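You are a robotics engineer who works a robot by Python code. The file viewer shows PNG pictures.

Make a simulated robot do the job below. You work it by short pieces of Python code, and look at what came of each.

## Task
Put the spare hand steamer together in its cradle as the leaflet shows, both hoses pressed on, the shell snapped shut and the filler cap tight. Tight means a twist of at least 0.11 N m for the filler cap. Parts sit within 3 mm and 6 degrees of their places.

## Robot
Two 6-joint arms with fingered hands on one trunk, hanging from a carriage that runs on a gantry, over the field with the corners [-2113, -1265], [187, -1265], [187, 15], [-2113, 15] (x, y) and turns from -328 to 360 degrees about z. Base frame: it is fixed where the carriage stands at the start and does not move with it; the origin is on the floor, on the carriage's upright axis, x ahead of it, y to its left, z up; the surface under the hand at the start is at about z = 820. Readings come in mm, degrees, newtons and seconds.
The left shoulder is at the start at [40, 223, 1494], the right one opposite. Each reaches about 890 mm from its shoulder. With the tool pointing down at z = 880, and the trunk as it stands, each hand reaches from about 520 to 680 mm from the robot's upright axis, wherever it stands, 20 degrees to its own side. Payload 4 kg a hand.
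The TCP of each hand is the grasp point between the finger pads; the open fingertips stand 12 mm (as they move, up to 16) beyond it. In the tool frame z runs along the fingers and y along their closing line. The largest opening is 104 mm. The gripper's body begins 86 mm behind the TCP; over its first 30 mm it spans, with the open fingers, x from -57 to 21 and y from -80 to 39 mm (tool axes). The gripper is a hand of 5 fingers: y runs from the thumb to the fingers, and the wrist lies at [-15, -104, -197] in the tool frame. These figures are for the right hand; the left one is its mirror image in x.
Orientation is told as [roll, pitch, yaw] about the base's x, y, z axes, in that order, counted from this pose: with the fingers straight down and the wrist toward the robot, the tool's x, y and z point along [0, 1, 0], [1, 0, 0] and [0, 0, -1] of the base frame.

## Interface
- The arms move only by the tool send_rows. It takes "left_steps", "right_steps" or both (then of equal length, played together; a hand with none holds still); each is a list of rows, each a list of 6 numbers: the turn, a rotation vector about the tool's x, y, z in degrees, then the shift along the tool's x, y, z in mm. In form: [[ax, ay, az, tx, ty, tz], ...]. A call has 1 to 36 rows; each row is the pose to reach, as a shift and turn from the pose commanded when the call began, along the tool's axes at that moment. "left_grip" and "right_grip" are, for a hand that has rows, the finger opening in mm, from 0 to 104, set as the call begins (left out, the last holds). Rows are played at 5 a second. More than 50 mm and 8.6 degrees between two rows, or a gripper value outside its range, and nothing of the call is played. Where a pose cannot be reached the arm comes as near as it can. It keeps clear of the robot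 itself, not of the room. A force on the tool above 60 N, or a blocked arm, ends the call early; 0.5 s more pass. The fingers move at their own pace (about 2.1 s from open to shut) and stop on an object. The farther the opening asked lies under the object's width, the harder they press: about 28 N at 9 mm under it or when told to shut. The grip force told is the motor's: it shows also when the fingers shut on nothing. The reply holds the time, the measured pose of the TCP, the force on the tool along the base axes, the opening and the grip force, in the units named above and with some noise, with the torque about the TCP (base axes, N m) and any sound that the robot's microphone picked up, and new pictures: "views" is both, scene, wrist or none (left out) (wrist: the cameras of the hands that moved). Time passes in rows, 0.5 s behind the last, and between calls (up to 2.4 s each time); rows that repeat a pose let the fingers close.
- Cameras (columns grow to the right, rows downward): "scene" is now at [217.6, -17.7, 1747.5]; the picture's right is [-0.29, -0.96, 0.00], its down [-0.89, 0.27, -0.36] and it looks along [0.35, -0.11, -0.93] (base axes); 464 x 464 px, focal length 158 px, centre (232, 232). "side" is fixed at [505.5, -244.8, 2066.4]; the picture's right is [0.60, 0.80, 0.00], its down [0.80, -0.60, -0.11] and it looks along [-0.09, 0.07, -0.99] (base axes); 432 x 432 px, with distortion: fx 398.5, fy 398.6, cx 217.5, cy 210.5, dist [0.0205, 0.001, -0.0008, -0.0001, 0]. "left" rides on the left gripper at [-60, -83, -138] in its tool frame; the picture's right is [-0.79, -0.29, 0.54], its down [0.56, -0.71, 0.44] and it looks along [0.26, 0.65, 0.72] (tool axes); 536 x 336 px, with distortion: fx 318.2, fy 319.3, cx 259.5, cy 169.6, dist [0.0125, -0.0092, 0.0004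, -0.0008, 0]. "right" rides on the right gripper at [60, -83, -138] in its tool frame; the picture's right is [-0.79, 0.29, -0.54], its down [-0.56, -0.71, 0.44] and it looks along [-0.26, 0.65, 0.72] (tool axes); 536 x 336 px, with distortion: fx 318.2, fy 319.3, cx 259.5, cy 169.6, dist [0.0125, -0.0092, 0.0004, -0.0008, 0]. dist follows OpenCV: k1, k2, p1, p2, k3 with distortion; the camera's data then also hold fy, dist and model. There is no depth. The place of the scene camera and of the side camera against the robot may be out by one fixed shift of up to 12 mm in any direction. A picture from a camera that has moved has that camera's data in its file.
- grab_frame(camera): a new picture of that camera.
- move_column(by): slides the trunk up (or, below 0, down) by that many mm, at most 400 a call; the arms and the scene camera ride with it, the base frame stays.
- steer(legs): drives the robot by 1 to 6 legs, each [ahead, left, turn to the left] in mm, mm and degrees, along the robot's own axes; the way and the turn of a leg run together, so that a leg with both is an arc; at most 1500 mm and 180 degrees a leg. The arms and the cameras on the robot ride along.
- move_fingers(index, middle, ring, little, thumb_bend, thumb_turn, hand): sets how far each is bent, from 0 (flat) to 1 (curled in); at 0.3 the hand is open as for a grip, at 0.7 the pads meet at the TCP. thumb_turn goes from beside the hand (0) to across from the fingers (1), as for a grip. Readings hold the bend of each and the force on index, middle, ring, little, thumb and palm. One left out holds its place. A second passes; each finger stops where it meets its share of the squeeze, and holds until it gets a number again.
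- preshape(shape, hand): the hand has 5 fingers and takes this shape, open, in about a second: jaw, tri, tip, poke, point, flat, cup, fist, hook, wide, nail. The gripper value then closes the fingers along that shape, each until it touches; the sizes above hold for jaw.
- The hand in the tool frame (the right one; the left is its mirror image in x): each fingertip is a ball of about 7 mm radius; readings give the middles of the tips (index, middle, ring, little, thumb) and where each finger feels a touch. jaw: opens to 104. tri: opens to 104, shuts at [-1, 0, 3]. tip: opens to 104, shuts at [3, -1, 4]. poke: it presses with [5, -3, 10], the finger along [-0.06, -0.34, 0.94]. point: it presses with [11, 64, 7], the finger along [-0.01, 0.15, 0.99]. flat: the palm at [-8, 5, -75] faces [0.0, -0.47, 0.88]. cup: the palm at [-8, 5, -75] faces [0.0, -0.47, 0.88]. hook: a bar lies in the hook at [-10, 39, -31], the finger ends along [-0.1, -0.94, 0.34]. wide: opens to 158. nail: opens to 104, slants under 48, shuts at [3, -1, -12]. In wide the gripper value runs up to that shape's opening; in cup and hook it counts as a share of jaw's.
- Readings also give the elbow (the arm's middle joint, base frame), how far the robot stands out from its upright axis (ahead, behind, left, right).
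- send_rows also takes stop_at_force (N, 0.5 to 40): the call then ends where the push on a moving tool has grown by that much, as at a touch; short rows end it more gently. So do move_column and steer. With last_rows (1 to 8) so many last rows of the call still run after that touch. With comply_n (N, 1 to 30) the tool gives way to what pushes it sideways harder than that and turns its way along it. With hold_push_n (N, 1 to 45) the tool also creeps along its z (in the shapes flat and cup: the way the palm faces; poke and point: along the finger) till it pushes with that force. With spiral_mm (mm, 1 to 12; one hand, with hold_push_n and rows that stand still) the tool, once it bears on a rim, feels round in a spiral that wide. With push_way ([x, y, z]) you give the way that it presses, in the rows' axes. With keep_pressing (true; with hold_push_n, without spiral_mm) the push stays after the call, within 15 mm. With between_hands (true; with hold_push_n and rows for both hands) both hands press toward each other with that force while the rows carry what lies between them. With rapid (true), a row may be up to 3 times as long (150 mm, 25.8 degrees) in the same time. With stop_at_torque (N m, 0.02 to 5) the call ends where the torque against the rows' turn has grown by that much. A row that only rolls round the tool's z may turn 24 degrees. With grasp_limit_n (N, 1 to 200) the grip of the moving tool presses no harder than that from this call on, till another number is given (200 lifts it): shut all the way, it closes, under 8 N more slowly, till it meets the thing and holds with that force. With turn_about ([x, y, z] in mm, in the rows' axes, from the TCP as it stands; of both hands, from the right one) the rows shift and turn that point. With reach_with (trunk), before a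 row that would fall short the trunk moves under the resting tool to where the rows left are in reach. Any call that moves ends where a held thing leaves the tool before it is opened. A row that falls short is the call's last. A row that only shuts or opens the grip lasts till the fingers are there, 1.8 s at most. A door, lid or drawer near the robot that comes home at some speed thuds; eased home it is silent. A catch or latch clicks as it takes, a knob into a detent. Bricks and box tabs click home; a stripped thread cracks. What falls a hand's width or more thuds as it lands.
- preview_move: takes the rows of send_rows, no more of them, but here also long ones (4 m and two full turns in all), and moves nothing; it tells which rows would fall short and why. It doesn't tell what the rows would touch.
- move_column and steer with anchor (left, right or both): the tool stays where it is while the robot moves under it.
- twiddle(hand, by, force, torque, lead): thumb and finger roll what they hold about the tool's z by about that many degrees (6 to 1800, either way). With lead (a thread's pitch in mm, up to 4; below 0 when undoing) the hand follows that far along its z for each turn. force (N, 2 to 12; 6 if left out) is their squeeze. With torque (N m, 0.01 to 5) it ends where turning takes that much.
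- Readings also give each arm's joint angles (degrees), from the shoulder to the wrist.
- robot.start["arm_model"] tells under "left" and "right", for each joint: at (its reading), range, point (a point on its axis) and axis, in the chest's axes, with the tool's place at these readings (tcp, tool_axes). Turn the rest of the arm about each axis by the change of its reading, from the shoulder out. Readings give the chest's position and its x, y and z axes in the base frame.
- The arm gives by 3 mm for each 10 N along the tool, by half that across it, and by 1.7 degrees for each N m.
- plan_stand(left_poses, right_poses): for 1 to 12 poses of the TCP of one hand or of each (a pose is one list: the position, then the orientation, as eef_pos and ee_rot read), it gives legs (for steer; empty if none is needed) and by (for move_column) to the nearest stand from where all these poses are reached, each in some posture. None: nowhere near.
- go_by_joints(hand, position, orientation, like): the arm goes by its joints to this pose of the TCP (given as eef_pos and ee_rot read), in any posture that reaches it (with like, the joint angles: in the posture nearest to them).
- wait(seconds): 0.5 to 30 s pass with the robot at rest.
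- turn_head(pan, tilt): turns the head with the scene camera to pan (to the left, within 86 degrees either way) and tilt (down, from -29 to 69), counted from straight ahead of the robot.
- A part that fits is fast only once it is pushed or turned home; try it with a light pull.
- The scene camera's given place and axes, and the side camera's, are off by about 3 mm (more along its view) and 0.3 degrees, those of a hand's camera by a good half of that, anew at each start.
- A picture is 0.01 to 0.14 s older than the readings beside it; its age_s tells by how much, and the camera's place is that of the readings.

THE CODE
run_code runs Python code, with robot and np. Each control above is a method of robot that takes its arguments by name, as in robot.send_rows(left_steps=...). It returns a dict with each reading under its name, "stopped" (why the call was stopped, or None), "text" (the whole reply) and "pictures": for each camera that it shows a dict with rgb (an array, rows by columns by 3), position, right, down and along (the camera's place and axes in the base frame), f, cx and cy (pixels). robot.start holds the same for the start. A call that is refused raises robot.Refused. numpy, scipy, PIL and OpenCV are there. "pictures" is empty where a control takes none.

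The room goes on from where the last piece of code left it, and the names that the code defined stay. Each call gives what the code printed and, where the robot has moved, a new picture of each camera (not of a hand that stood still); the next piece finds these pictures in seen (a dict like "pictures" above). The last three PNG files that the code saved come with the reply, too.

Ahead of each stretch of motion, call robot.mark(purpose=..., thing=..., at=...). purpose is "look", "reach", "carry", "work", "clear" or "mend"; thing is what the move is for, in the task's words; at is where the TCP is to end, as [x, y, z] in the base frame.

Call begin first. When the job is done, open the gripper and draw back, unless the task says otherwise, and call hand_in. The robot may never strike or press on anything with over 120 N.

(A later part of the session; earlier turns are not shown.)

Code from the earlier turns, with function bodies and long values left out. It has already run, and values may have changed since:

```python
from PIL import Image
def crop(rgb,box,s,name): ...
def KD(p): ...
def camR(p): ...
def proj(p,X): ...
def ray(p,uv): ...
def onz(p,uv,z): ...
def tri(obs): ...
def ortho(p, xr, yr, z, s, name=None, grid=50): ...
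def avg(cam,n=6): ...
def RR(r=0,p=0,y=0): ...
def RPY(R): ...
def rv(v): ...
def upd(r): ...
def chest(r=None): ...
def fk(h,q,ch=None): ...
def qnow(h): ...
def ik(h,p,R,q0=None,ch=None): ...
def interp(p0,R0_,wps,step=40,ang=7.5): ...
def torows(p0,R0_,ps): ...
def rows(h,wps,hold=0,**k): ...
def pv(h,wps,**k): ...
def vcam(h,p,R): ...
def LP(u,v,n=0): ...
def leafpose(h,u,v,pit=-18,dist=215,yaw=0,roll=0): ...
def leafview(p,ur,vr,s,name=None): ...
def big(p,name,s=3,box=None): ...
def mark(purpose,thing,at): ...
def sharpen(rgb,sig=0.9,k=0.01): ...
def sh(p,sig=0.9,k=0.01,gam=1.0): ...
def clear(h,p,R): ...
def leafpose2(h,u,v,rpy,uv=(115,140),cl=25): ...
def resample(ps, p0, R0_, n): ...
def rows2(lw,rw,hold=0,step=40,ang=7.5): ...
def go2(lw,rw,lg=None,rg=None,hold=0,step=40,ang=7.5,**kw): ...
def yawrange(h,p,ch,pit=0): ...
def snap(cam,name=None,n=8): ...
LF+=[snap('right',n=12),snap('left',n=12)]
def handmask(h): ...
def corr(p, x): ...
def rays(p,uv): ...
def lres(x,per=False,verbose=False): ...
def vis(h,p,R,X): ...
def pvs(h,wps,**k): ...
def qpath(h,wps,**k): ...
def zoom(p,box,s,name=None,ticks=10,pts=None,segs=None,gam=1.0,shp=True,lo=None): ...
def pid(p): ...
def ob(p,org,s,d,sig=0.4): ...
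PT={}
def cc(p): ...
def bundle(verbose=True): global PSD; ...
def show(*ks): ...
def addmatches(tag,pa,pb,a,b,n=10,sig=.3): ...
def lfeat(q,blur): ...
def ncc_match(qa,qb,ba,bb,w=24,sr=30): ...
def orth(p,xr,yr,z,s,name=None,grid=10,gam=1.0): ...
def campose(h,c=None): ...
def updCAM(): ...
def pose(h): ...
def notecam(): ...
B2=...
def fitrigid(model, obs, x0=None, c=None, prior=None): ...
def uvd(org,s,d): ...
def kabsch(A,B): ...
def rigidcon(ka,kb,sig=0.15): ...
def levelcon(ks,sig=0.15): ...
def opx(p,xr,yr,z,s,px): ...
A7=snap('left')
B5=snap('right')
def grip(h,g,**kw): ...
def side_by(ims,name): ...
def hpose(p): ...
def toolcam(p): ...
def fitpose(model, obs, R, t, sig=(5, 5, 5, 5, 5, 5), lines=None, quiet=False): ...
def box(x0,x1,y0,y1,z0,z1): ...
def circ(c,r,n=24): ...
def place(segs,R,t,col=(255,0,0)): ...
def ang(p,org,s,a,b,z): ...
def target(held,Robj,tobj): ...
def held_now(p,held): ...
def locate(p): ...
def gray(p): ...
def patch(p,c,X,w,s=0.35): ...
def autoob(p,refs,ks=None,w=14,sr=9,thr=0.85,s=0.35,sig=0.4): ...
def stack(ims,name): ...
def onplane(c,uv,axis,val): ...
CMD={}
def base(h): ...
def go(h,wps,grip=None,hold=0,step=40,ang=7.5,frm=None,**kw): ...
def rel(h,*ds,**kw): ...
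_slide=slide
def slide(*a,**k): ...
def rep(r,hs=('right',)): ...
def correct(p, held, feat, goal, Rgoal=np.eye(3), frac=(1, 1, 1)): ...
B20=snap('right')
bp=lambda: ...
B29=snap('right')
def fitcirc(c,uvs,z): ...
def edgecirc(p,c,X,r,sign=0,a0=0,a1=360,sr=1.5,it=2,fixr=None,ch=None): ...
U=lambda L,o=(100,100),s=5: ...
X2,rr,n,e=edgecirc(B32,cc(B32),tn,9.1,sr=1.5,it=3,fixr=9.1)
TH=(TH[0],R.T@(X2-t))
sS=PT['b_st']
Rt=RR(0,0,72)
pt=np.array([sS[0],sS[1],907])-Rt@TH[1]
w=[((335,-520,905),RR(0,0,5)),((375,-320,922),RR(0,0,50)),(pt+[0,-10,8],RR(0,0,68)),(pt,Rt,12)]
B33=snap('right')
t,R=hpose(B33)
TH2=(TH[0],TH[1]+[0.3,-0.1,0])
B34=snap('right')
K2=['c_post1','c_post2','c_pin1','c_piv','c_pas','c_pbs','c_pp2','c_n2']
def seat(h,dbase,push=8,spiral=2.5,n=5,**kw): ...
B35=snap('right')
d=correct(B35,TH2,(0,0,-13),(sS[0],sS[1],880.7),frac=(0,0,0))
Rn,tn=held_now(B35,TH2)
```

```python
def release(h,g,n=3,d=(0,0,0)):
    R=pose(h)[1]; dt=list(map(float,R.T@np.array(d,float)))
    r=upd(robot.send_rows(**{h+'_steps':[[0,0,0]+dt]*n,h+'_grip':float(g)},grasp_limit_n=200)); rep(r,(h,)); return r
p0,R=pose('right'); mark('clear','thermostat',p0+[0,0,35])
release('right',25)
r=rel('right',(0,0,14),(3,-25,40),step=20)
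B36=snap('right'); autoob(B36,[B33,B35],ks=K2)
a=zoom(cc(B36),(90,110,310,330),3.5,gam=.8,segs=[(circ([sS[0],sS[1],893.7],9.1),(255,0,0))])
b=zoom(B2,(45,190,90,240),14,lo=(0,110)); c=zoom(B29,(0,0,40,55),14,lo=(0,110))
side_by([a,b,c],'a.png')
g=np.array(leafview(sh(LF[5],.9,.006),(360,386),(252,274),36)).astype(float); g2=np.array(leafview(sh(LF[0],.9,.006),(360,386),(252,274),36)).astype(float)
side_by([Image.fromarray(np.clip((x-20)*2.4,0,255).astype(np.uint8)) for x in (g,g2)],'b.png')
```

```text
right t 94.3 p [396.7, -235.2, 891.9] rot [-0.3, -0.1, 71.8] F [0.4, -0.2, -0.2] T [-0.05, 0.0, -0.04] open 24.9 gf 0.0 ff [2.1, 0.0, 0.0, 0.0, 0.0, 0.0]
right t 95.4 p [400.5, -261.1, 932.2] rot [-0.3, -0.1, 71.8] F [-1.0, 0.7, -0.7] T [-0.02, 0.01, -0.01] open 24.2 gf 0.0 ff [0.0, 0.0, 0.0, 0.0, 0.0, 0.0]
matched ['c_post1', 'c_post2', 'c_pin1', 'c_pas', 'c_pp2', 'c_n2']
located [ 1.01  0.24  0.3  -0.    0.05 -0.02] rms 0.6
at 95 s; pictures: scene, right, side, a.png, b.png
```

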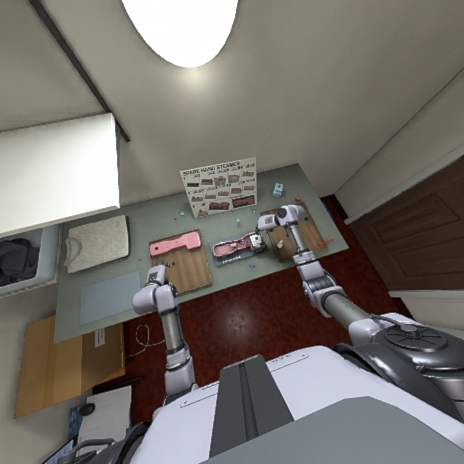

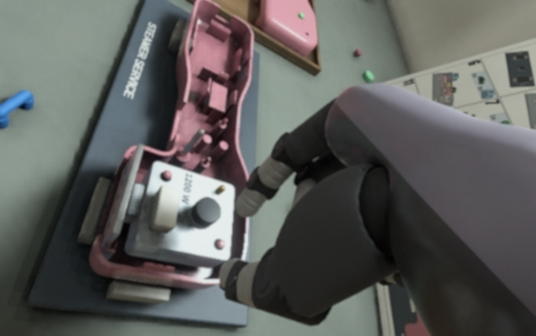

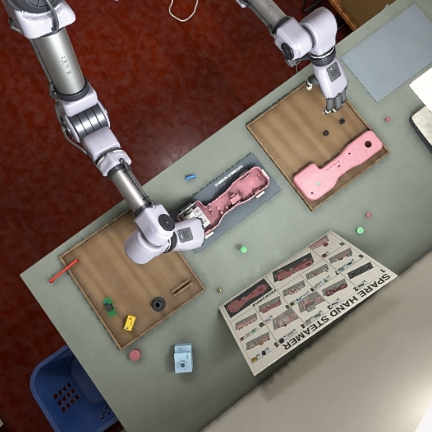

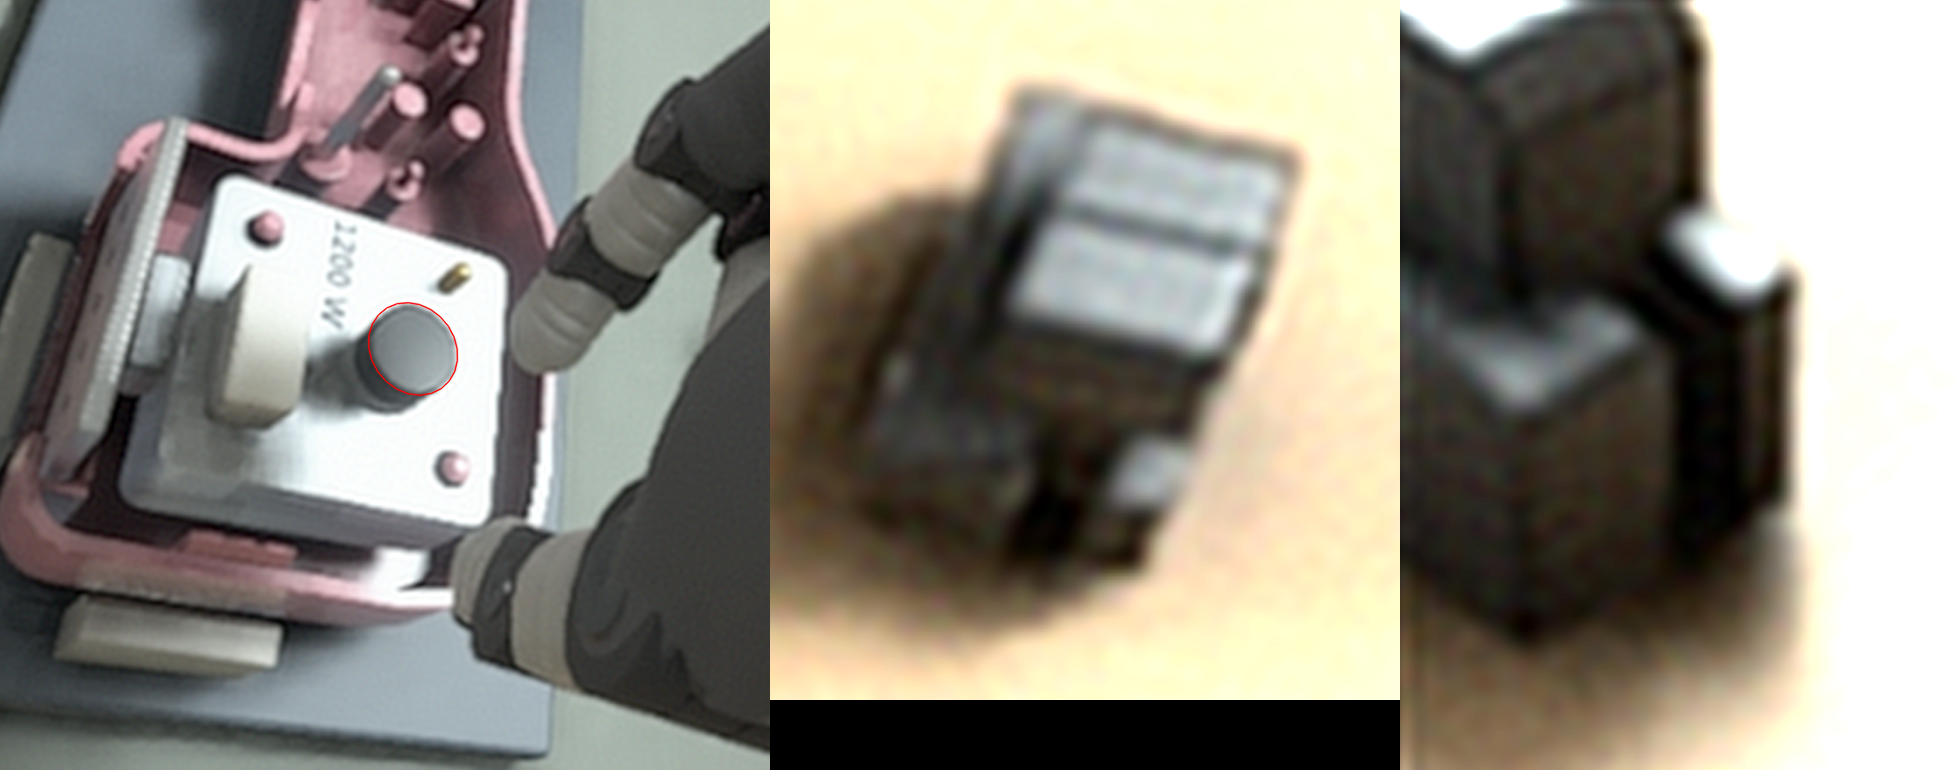

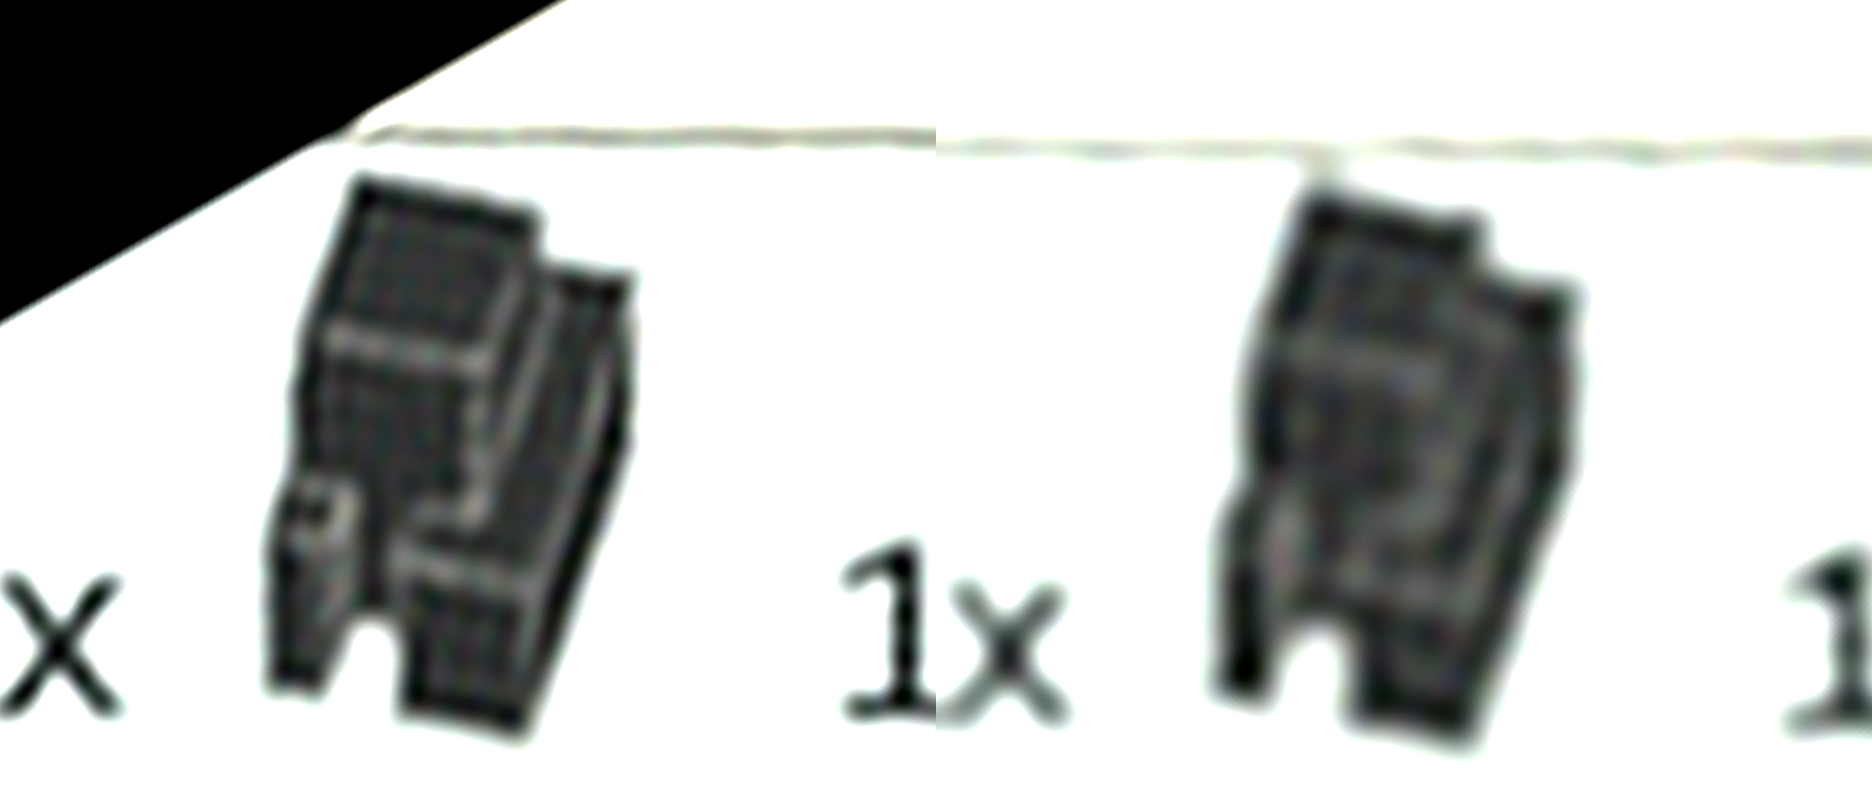

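```python
mark('reach','cord grommet',[368,-443,850])
r=go('right',[((385,-380,915),RR(0,0,15)),((358,-452,884),RR(0,0,-20))],grip=28); notecam()
B37=snap('right',n=16)
side_by([zoom(B37,(170,185,240,265),12,lo=(0,120)),zoom(B2,(45,190,90,240),18,lo=(0,120))],'a.png')
side_by([zoom(B36,(190,0,250,50),12,gam=.8),zoom(B5,(150,0,210,50),12,gam=.8)],'b.png')
```

```text
right t 98.5 p [359.6, -451.2, 881.4] rot [-0.2, 0.2, -20.0] F [1.1, 0.3, -0.4] T [0.06, 0.02, 0.01] open 26.3 gf 0.0 ff [0.1, 0.0, 0.0, 0.0, 0.0, 0.0]
at 98 s; pictures: scene, right, side, a.png, b.png
```

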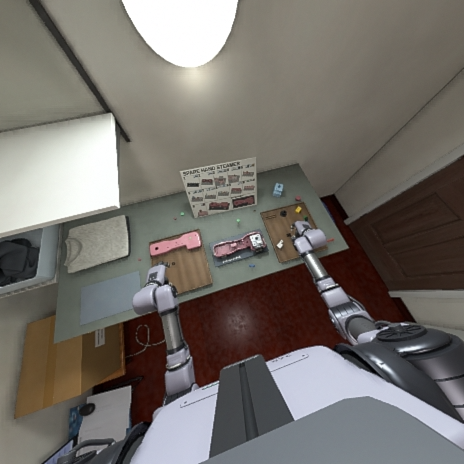

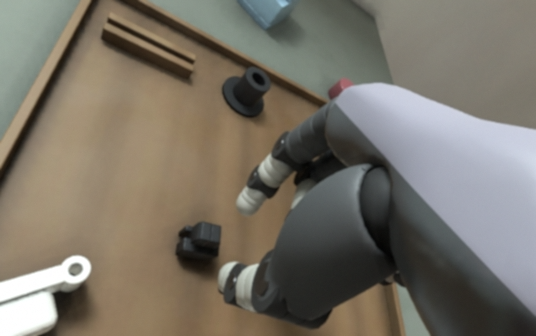

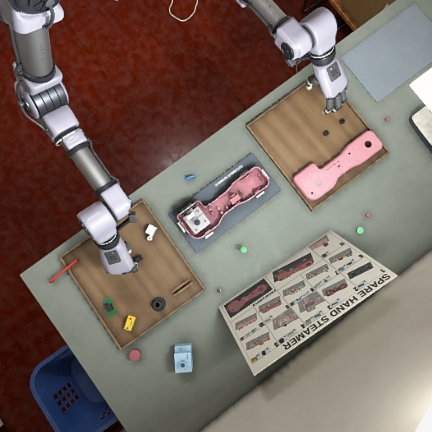

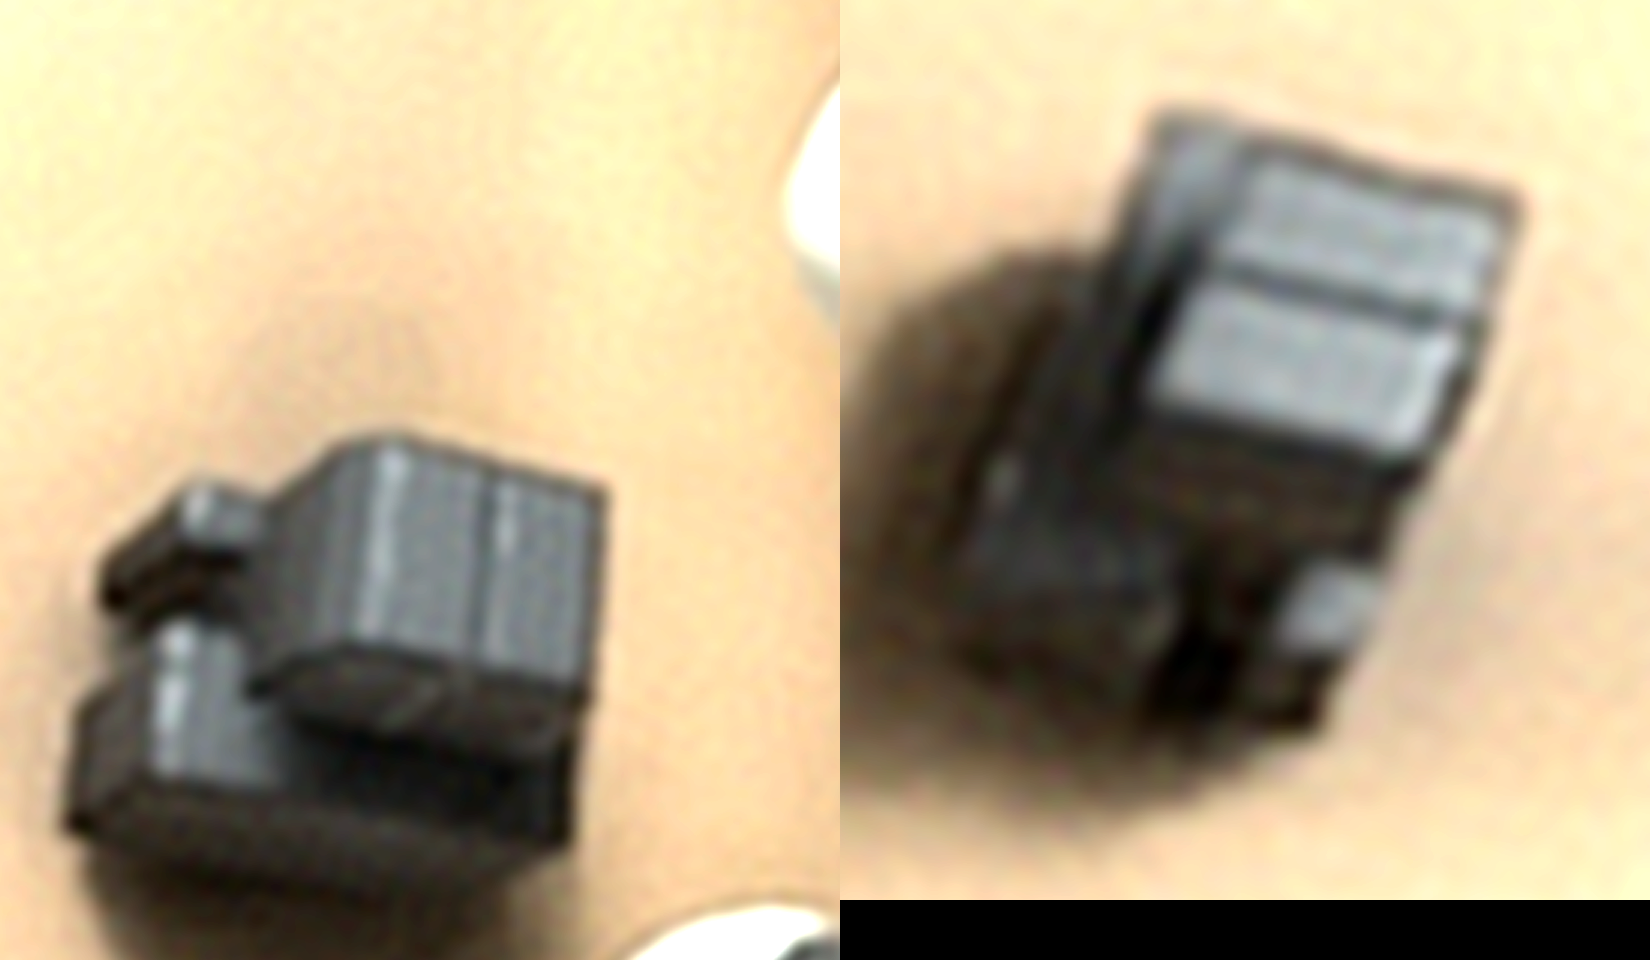

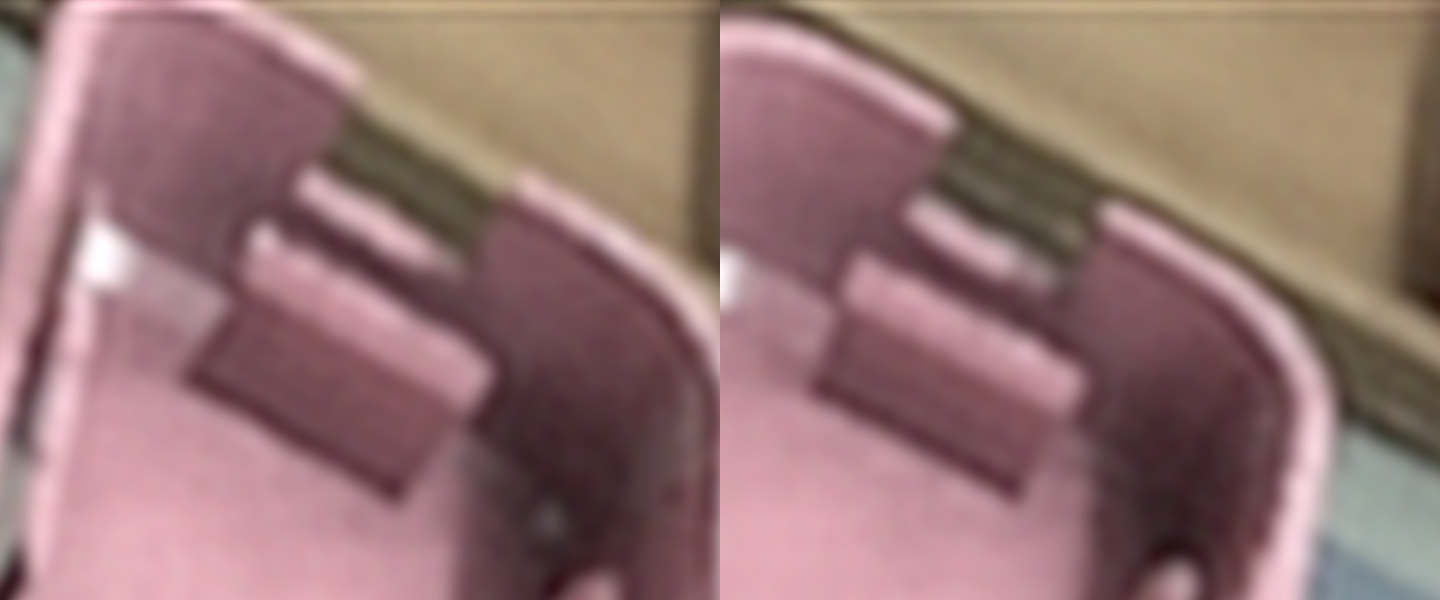

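```python
ob(B37,(170,185),12,dict(g_FL=(385,433),g_FR=(610,488),g_NR=(590,692),g_NL=(350,643),g_kNL=(138,777),g_kNR=(572,847)))
ob(B2,(45,190),18,dict(g_FL=(684,203),g_FR=(597,470),g_NR=(303,407),g_NL=(412,148),g_kNL=(313,113),g_kNR=(125,570)),.5)
levelcon(['g_FL','g_FR','g_NR','g_NL']); levelcon(['g_kNL','g_kNR'])
bundle(False); show('g_')
G4=np.array([PT['g_'+k] for k in ['FL','FR','NR','NL']]); cg=G4.mean(0); dv=(G4[0]+G4[3]-G4[1]-G4[2])/2+PT['g_kNL']-PT['g_kNR']; yg=-np.degrees(np.arctan2(dv[0],dv[1])); Rgm=rv([0,0,yg]); print(cg,yg)
zk=PT['g_kNL'][2]; c=cc(B37)
for k,v,z in [('thinF',(200,480),zk),('thinN',(178,542),zk),('thickF',(160,620),zk),('thickN',(138,777),zk),('botN',(62,825),826),('thinbot',(100,600),826)]:
    print(k,Rgm.T@(onz(c,np.array([170,185])+np.array(v)/12,z)-cg))
a=orth(B5,(372,412),(-5,30),871.5,16,grid=5); b=orth(B36,(372,412),(-5,30),871.5,16,grid=5); e=orth(A7,(372,412),(-5,30),871.5,16,grid=5); side_by([a,b,e],'a.png')
```

```text
g_FL [ 374.8 -436.7  852. ] [0.4 0.4 1.6]
g_FR [ 374.9 -449.5  852. ] [0.4 0.4 1.6]
g_NR [ 363.7 -449.4  852. ] [0.4 0.4 1.6]
g_NL [ 363.8 -436.4  851.9] [0.4 0.4 1.6]
g_kNL [ 359.2 -430.9  839.9] [0.4 0.4 1.7]
g_kNR [ 359.5 -454.5  840. ] [0.4 0.4 1.7]
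[ 369.32 -442.98  851.98] 0.3343611156050973
thinF [  5.83  11.14 -12.07]
thinN [  2.31  11.89 -12.07]
thickF [ -1.91  12.29 -12.07]
thickN [-10.    12.36 -12.07]
botN [ -8.89  11.35 -25.98]
thinbot [  3.45  11.01 -25.98]
at 98 s; pictures: a.png
```

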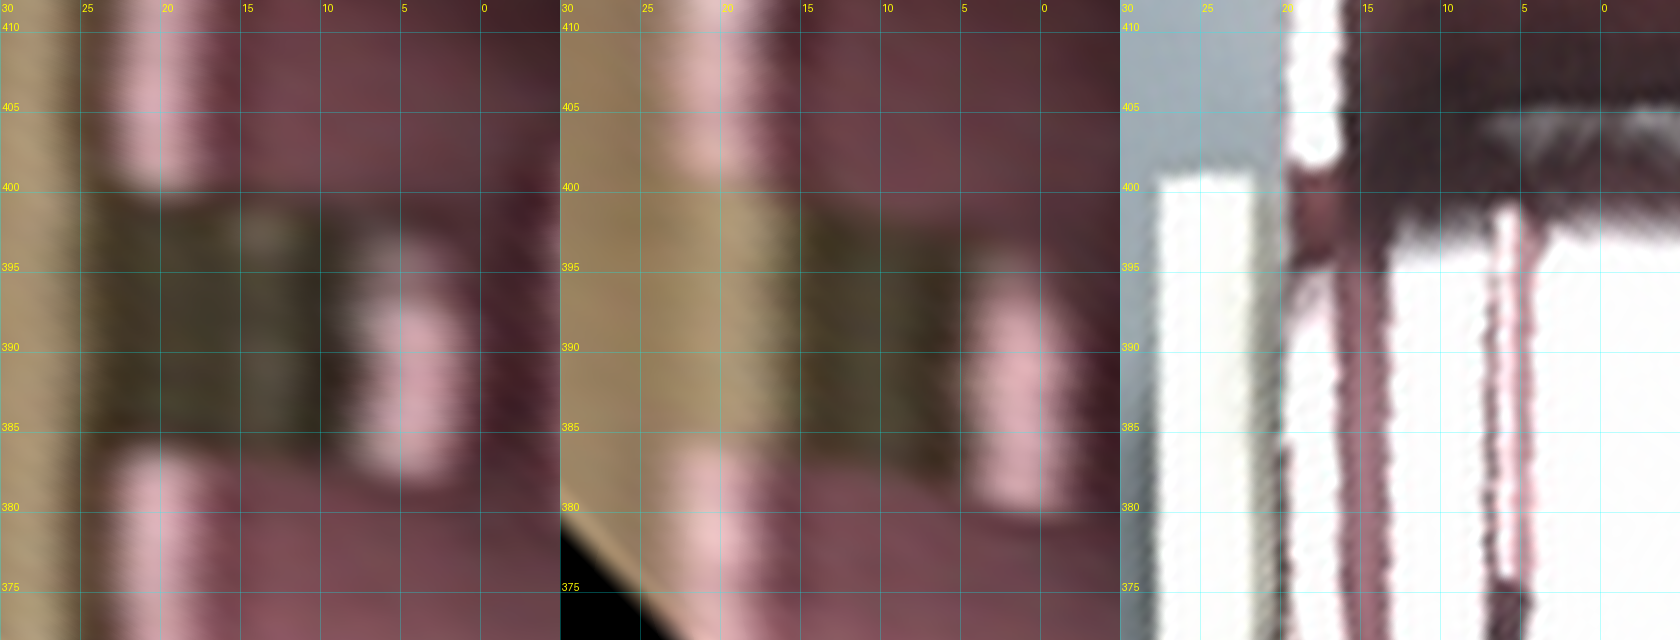

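```python
GSEG=box(-5.5,5.5,-6.5,6.5,-12,0)+box(-10,-1.9,-12,12,-26,-12)+box(2.3,5.7,-12,12,-26,-12)
Rg=RR(0,0,yg-16); pg=cg-Rg@[3.2,0,0]+[0,0,-1.5]
r=go('right',[(pg+[-1,0,14],Rg,12),(pg,Rg,7)],grip=25)
B38=snap('right',n=12); t,R=hpose(B38); print(R.T@(cg-t))
zoom(cc(B38),(190,180,290,290),7,'a.png',lo=(0,150),segs=place(GSEG,Rgm,cg))
```

```text
right t 99.8 p [370.4, -445.4, 850.0] rot [-0.1, -0.2, -15.8] F [0.6, -0.5, 0.2] T [0.0, 0.01, 0.0] open 23.6 gf 0.0 ff [0.1, 0.0, 0.0, 0.1, 0.0, 0.0]
[ 1.96 -0.77 -1.25]
at 100 s; pictures: scene, right, side, a.png
```

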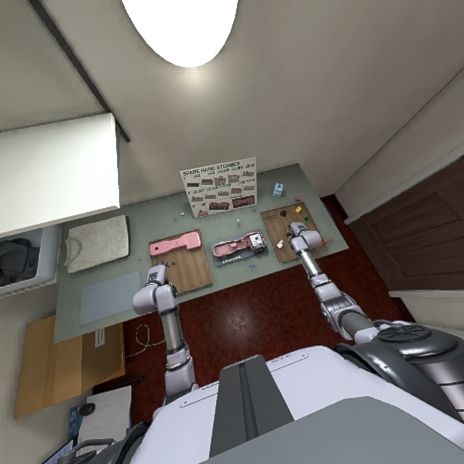

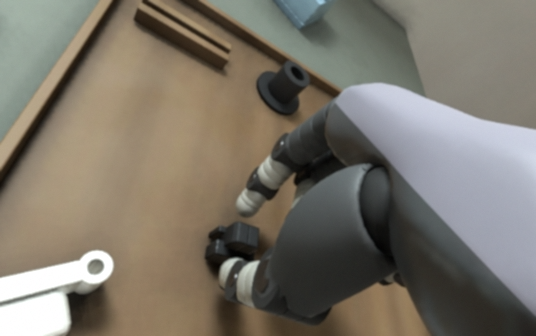

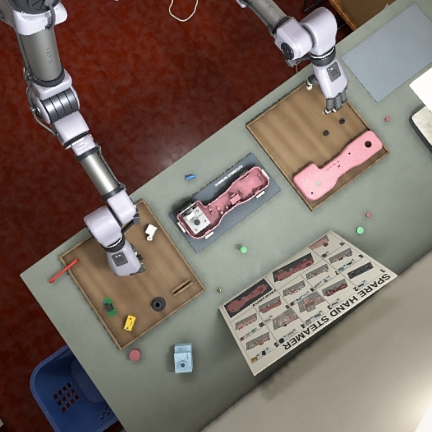

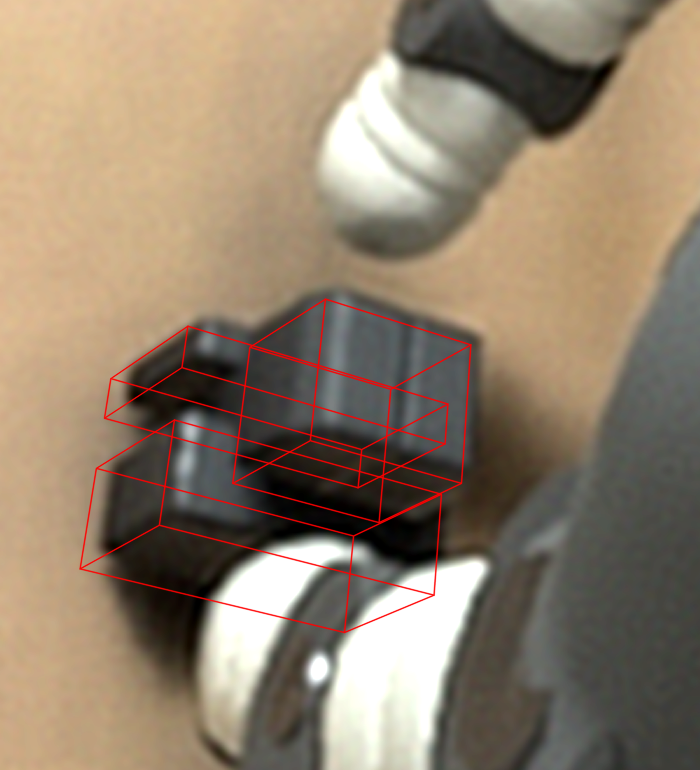

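```python
def pinch(h,force,dt=(0,0,0),n=6,g=0,**kw):
    r=upd(robot.send_rows(**{h+'_steps':[[0,0,0,*map(float,dt)]]*n,h+'_grip':g},grasp_limit_n=force,**kw)); rep(r,(h,)); print('  tips',r[h+'_fingertips']); CMD.pop(h,None); return r
mark('work','cord grommet',pg)
pinch('right',11,(-1.5,-0.3,0))
B39=snap('right',n=12); t,R=hpose(B39); GH=(R.T@Rgm,R.T@(cg-t)); print(GH[1])
mark('carry','cord grommet',[392,18,886])
r=rel('right',(0,0,15),(3,5,45),step=20)
B40=snap('right',n=16)
side_by([zoom(toolcam(p),(195,200,275,280),10,lo=(0,150),segs=place(GSEG[:2],*GH) if p is B39 else None) for p in (B39,B40)],'a.png')
```

```text
right t 101.5 p [368.0, -447.0, 850.5] rot [-0.2, -0.2, -15.8] F [-0.1, 0.1, 0.6] T [-0.04, -0.01, 0.01] open 3.5 gf 11.3 ff [11.2, 0.0, 0.0, 0.0, 12.2, 0.0]
  tips [[5.7, 7.1, 3.9], [-10.5, -2.6, -53.1], [-26.2, -7.0, -61.6], [-42.0, -8.4, -66.6], [-3.2, -12.6, 2.9]]
[ 3.45 -0.6  -1.27]
right t 102.6 p [372.1, -441.8, 897.8] rot [-0.2, -0.2, -15.8] F [-0.9, 0.4, 0.2] T [0.02, 0.02, 0.0] open 3.2 gf 11.0 ff [12.0, 0.0, 0.0, 0.1, 13.0, 0.0]
at 103 s; pictures: scene, right, side, a.png
```

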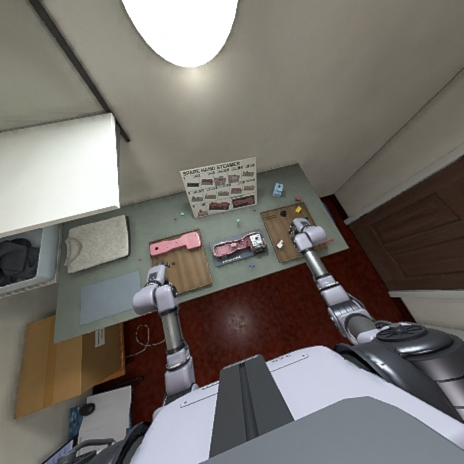

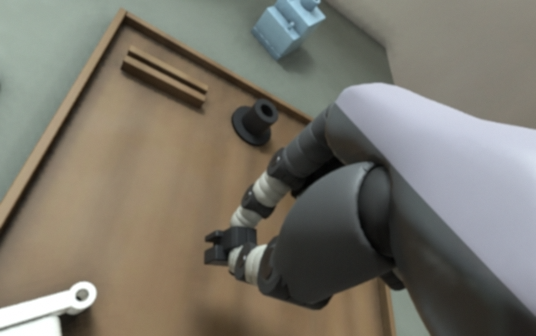

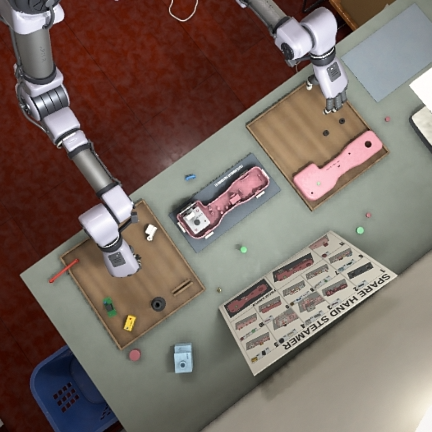

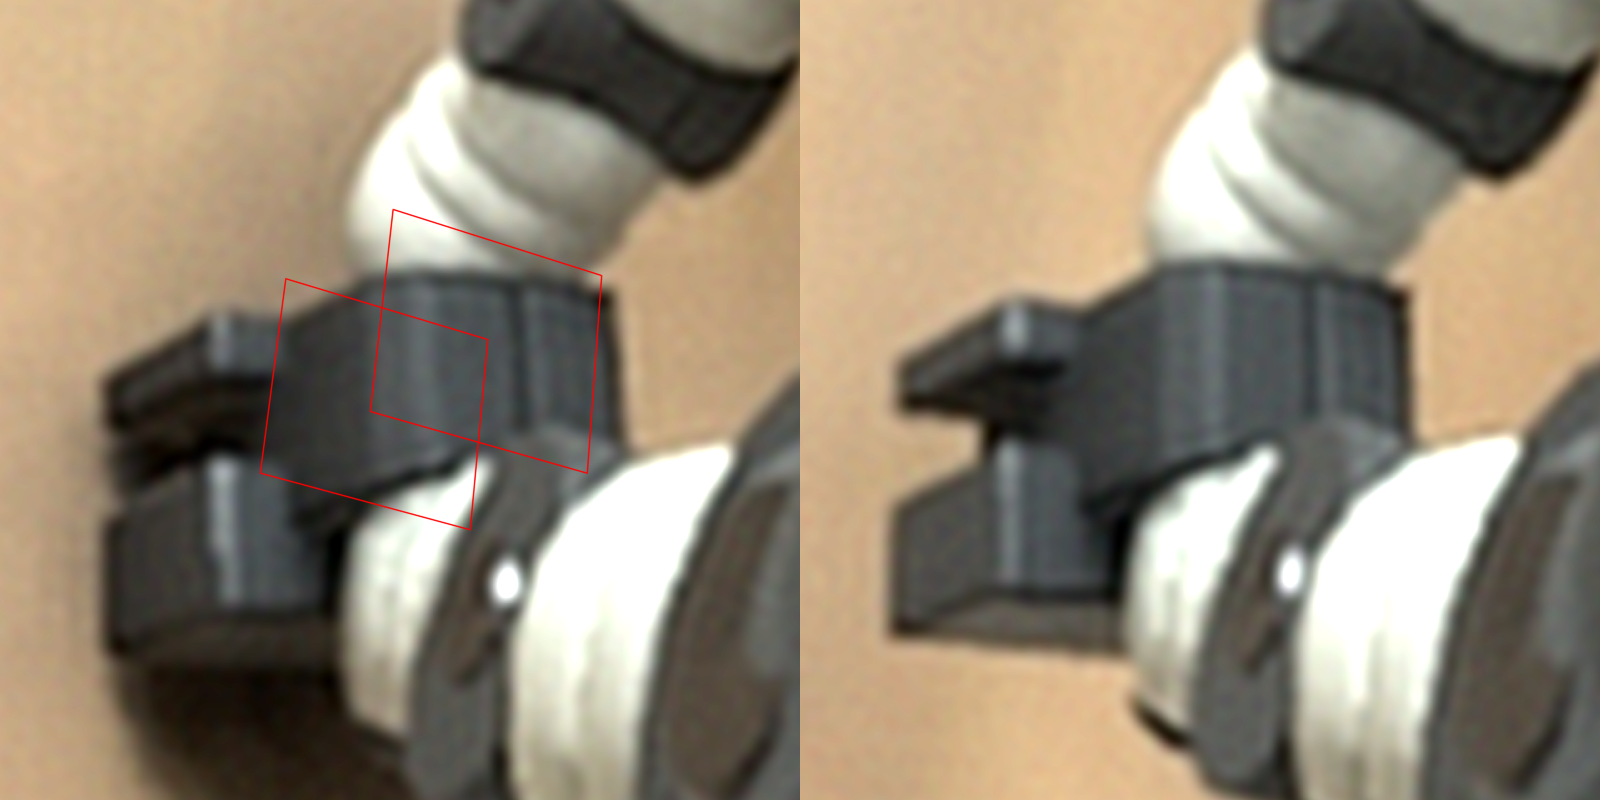

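```python
c=cc(B37); MG={}
for k,v in dict(tF=(200,480),tN=(178,542),kF=(160,620),kN=(138,777),bkN=(60,828),bkF=(74,705),btN=(100,606),btF=(100,560)).items():
    MG[k]=Rgm.T@(onplane(c,np.array([170,185])+np.array(v)/12,1,cg[1]+11.8)-cg)
for k in ['FL','FR']: MG[k]=Rgm.T@(PT['g_'+k]-cg)
print({k:v.round(1).tolist() for k,v in MG.items()})
d=uvd((195,200),10,dict(btN=(100,410),btF=(100,362),tF=(208,296),kF=(195,445),kN=(197,592),bkN=(89,634),bkF=(93,500),FL=(388,259),FR=(612,287)))
GH2=fitpose(MG,[(toolcam(B40),d)],GH[0],GH[1]+[0,0,-.5],sig=(4,4,.8,3,3,15)); print(GH2[1])
zb=np.mean([MG[k][2] for k in ['bkN','bkF','btN','btF']]); print(zb)
GSEG=box(-5.5,5.5,-6.5,6.5,-12,0)+box(-10,-1.9,-11.8,11.8,zb,-12)+box(2.3,5.7,-11.8,11.8,zb,-12)
zoom(toolcam(B40),(195,200,275,280),8,'a.png',lo=(0,150),segs=place(GSEG,*GH2))
pt,Rt=target(GH2,rv([0,0,90]),[392.1,17.8,905]); print(pt,RPY(Rt))
for hd in (20,25,30,35):
    ch=(np.array([-60,7,1494.]),rv([0,0,hd])); print(hd,ik('right',pt,Rt,np.array([0,0,90,30,-80,-50.]),ch)[0].round(),ik('right',np.array([400,-97,880.]),RR(0,0,0),np.array([0,0,90,0,-50,0.]),ch)[0].round())
```

```text
{'tF': [5.1, 11.8, -10.3], 'tN': [2.4, 11.8, -12.4], 'kF': [-1.4, 11.8, -13.5], 'kN': [-9.5, 11.9, -13.5], 'bkN': [-9.4, 11.9, -24.7], 'bkF': [-2.7, 11.8, -25.4], 'btN': [2.2, 11.8, -23.5], 'btF': [5.1, 11.8, -24.6], 'FL': [5.6, 6.3, 0.0], 'FR': [5.5, -6.5, -0.0]}
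fit [ -1.45  -1.38   0.07  -3.46   1.33 -10.24] +- [0.35 0.46 0.71 0.75 0.88 0.99] res px [ 0.7 -0.  -0.1  0.   0.6  0.7 -0.9 -0.6 -1.4  0.6  0.4 -0.5 -0.3  0.6  1.3 -0.1 -0.4 -0.5]
[ 2.   -1.98 -1.7 ]
-24.524656289013137
[394.78  18.58 903.26] [-1.77  3.01 63.56]
20 [ -2. -10.  93.  14. -66. -50.] [-13.  -8.  90. -25. -44.  29.]
25 [ -5.  -6.  97.  16. -65. -44.] [-16.  -4.  93. -25. -44.  36.]
30 [ -9.  -1. 100.  18. -63. -39.] [-20.   0.  95. -25. -45.  43.]
35 [-13.   4. 103.  20. -60. -33.] [-24.   4.  97. -26. -45.  51.]
at 103 s; pictures: a.png
```

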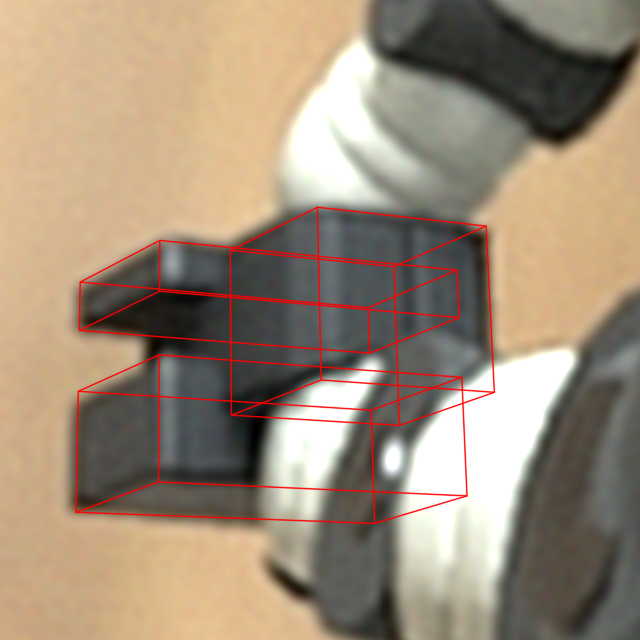

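```python
HD=0.0
def pre(pt,Rt,dx,dy,dh):
    # pose before a base move (dx,dy,dh) that ends at pt,Rt
    c=chest()[0]; A=rv([0,0,-dh]); c2=c+[dx,dy,0]
    return c+A@(np.array(pt,float)-c2),A@Rt
def turn(dx,dy,dh):
    r=_slide(dx,dy,dh); CMD.clear(); return r
pt,Rt=target(GH2,rv([0,0,90]),[392.1,18.0,932])
pp,Rp_=pre(pt,Rt,0,0,27); print(pp,RPY(Rp_))
w=[((365,-330,930),RR(0,0,5)),(pp,Rp_)]; print(pvs('right',w))
r=go('right',w); r=turn(0,0,27); notecam()
B41=snap('right'); Rn,tn=held_now(B41,GH2); print(tn)
allp=lambda: {k:PT[k] for k in PT if k.startswith(('c_','cr','b_'))}
zoom(cc(B41),(60,130,330,336),5.5,'a.png',gam=.7,pts=allp(),segs=place(GSEG,Rn,tn))
```

```text
[ 350.16 -189.26  930.26] [-1.77  3.01 36.56]
every row is in reach
right t 104.7 p [348.9, -188.7, 931.3] rot [-1.5, 3.2, 36.6] F [0.0, -0.4, 0.4] T [-0.02, 0.0, 0.02] open 2.9 gf 11.1 ff [12.0, 0.1, 0.1, 0.1, 12.7, 0.0]
right t 106.7 p [393.6, 12.5, 931.1] rot [-1.5, 3.2, 63.0] F [0.8, -0.2, -0.3] T [-0.01, -0.01, 0.03] open 2.9 gf 10.8 ff [11.8, 0.1, 0.1, 0.0, 12.7, 0.0]
left t 106.7 p [166.6, 401.5, 955.7] rot [-0.3, -0.1, 26.5] F [0.2, 0.4, -0.3] T [0.0, 0.01, 0.0] open 69.8 gf 0.1 ff [0.0, 0.0, 0.1, 0.0, 0.0, 0.0]
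[-60.6, 9.4, 26.4] [-60.8, 7.7, 1493.9]
[391.55  10.79 933.72]
at 107 s; pictures: scene, right, left, side, a.png
```

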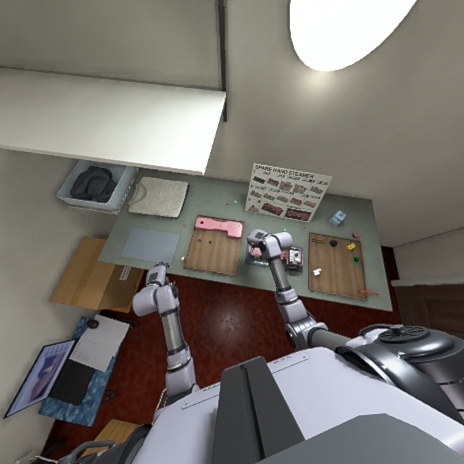

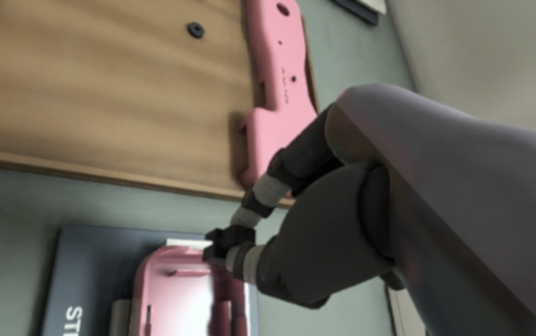

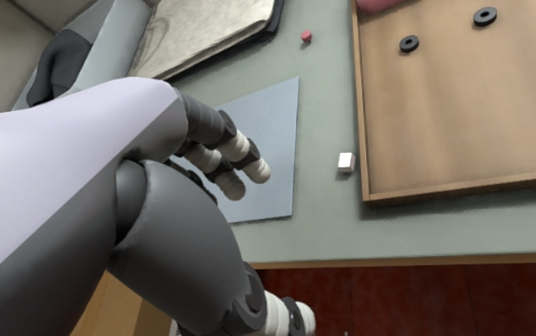

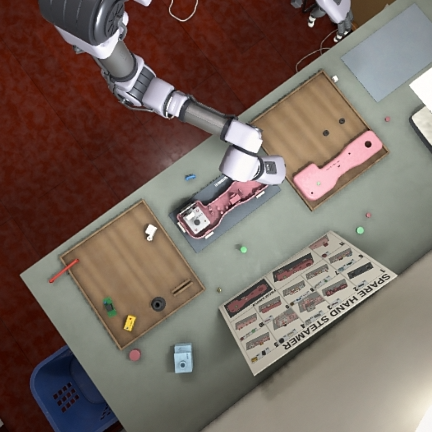

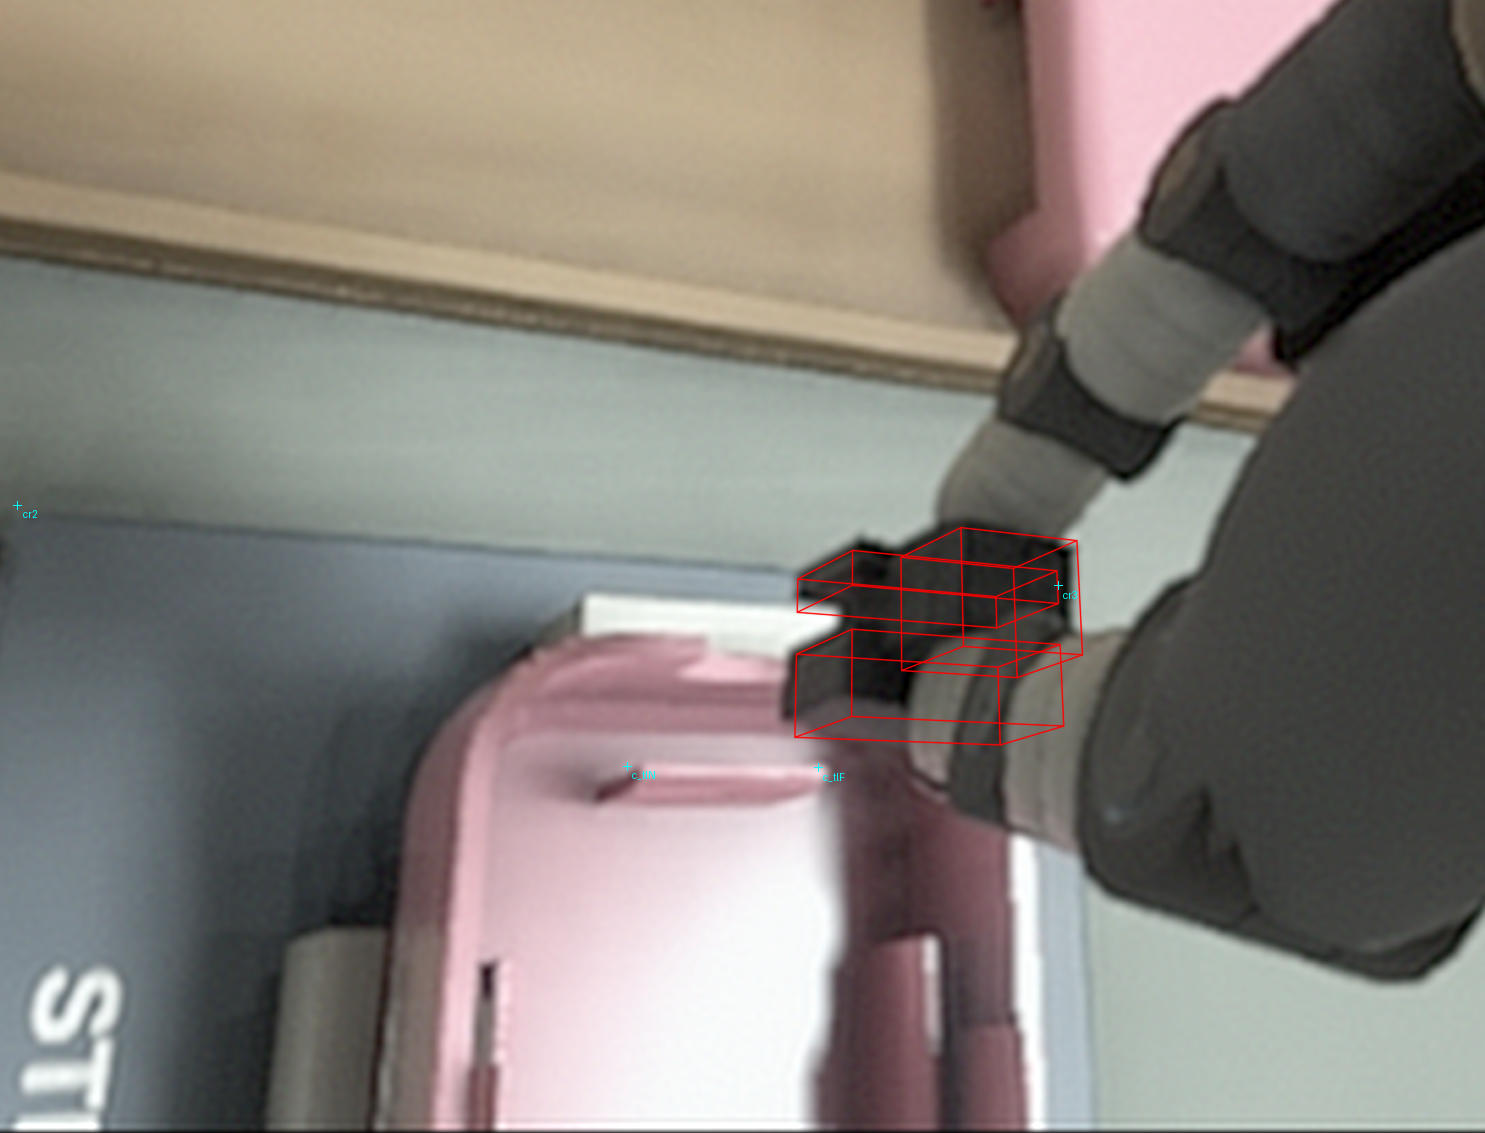

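```python
A8=snap('left')
ob(B41,(60,130),5.5,dict(cr2=(14,510),c_tlN=(634,768),c_tlF=(826,770)),.5); locate(B41)
d=correct(B41,GH2,(0,0,-24.5),(392.1,18.0,878),Rgoal=rv([0,0,90]),frac=(0,0,1))
r=rel('right',d*[.85,.85,1,1,1,1],step=16)
B42=snap('right',n=16); autoob(B42,[B41],ks=['cr2','c_tlN','c_tlF'],thr=.75); Rn,tn=held_now(B42,GH2); print(tn)
WALL=[([[375,16.4,872.7],[384,16.4,872.7],[384,19.6,872.7],[375,19.6,872.7]],(0,255,0)),([[409,16.4,872.7],[400.3,16.4,872.7],[400.3,19.6,872.7],[409,19.6,872.7]],(0,255,0)),([[384,16.4,872.7],[384,16.4,862],[400.3,16.4,862],[400.3,16.4,872.7]],(0,255,0))]
side_by([zoom(cc(B42),(170,205,270,290),9,gam=.55),zoom(cc(B42),(170,205,270,290),9,gam=.55,pts=allp(),segs=place(GSEG,Rn,tn)+WALL)],'a.png')
```

```text
located [-0.52 -0.13  0.42  0.01 -0.01  0.05] rms 0.6
part point [391.14  11.21 908.66] turn [-0.   -0.    0.59] shift [  0.95   6.82 -30.66]
right t 107.6 p [393.9, 19.0, 900.1] rot [-1.5, 3.3, 63.6] F [0.1, -0.2, -1.0] T [-0.02, 0.01, 0.03] open 2.9 gf 11.2 ff [11.9, 0.0, 0.0, 0.1, 12.7, 0.1]
matched ['cr2', 'c_tlN', 'c_tlF']
located [ 0.18  0.6   0.3  -0.02  0.02 -0.07] rms 1.74
[390.25  17.14 903.51]
at 108 s; pictures: scene, right, side, a.png
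```

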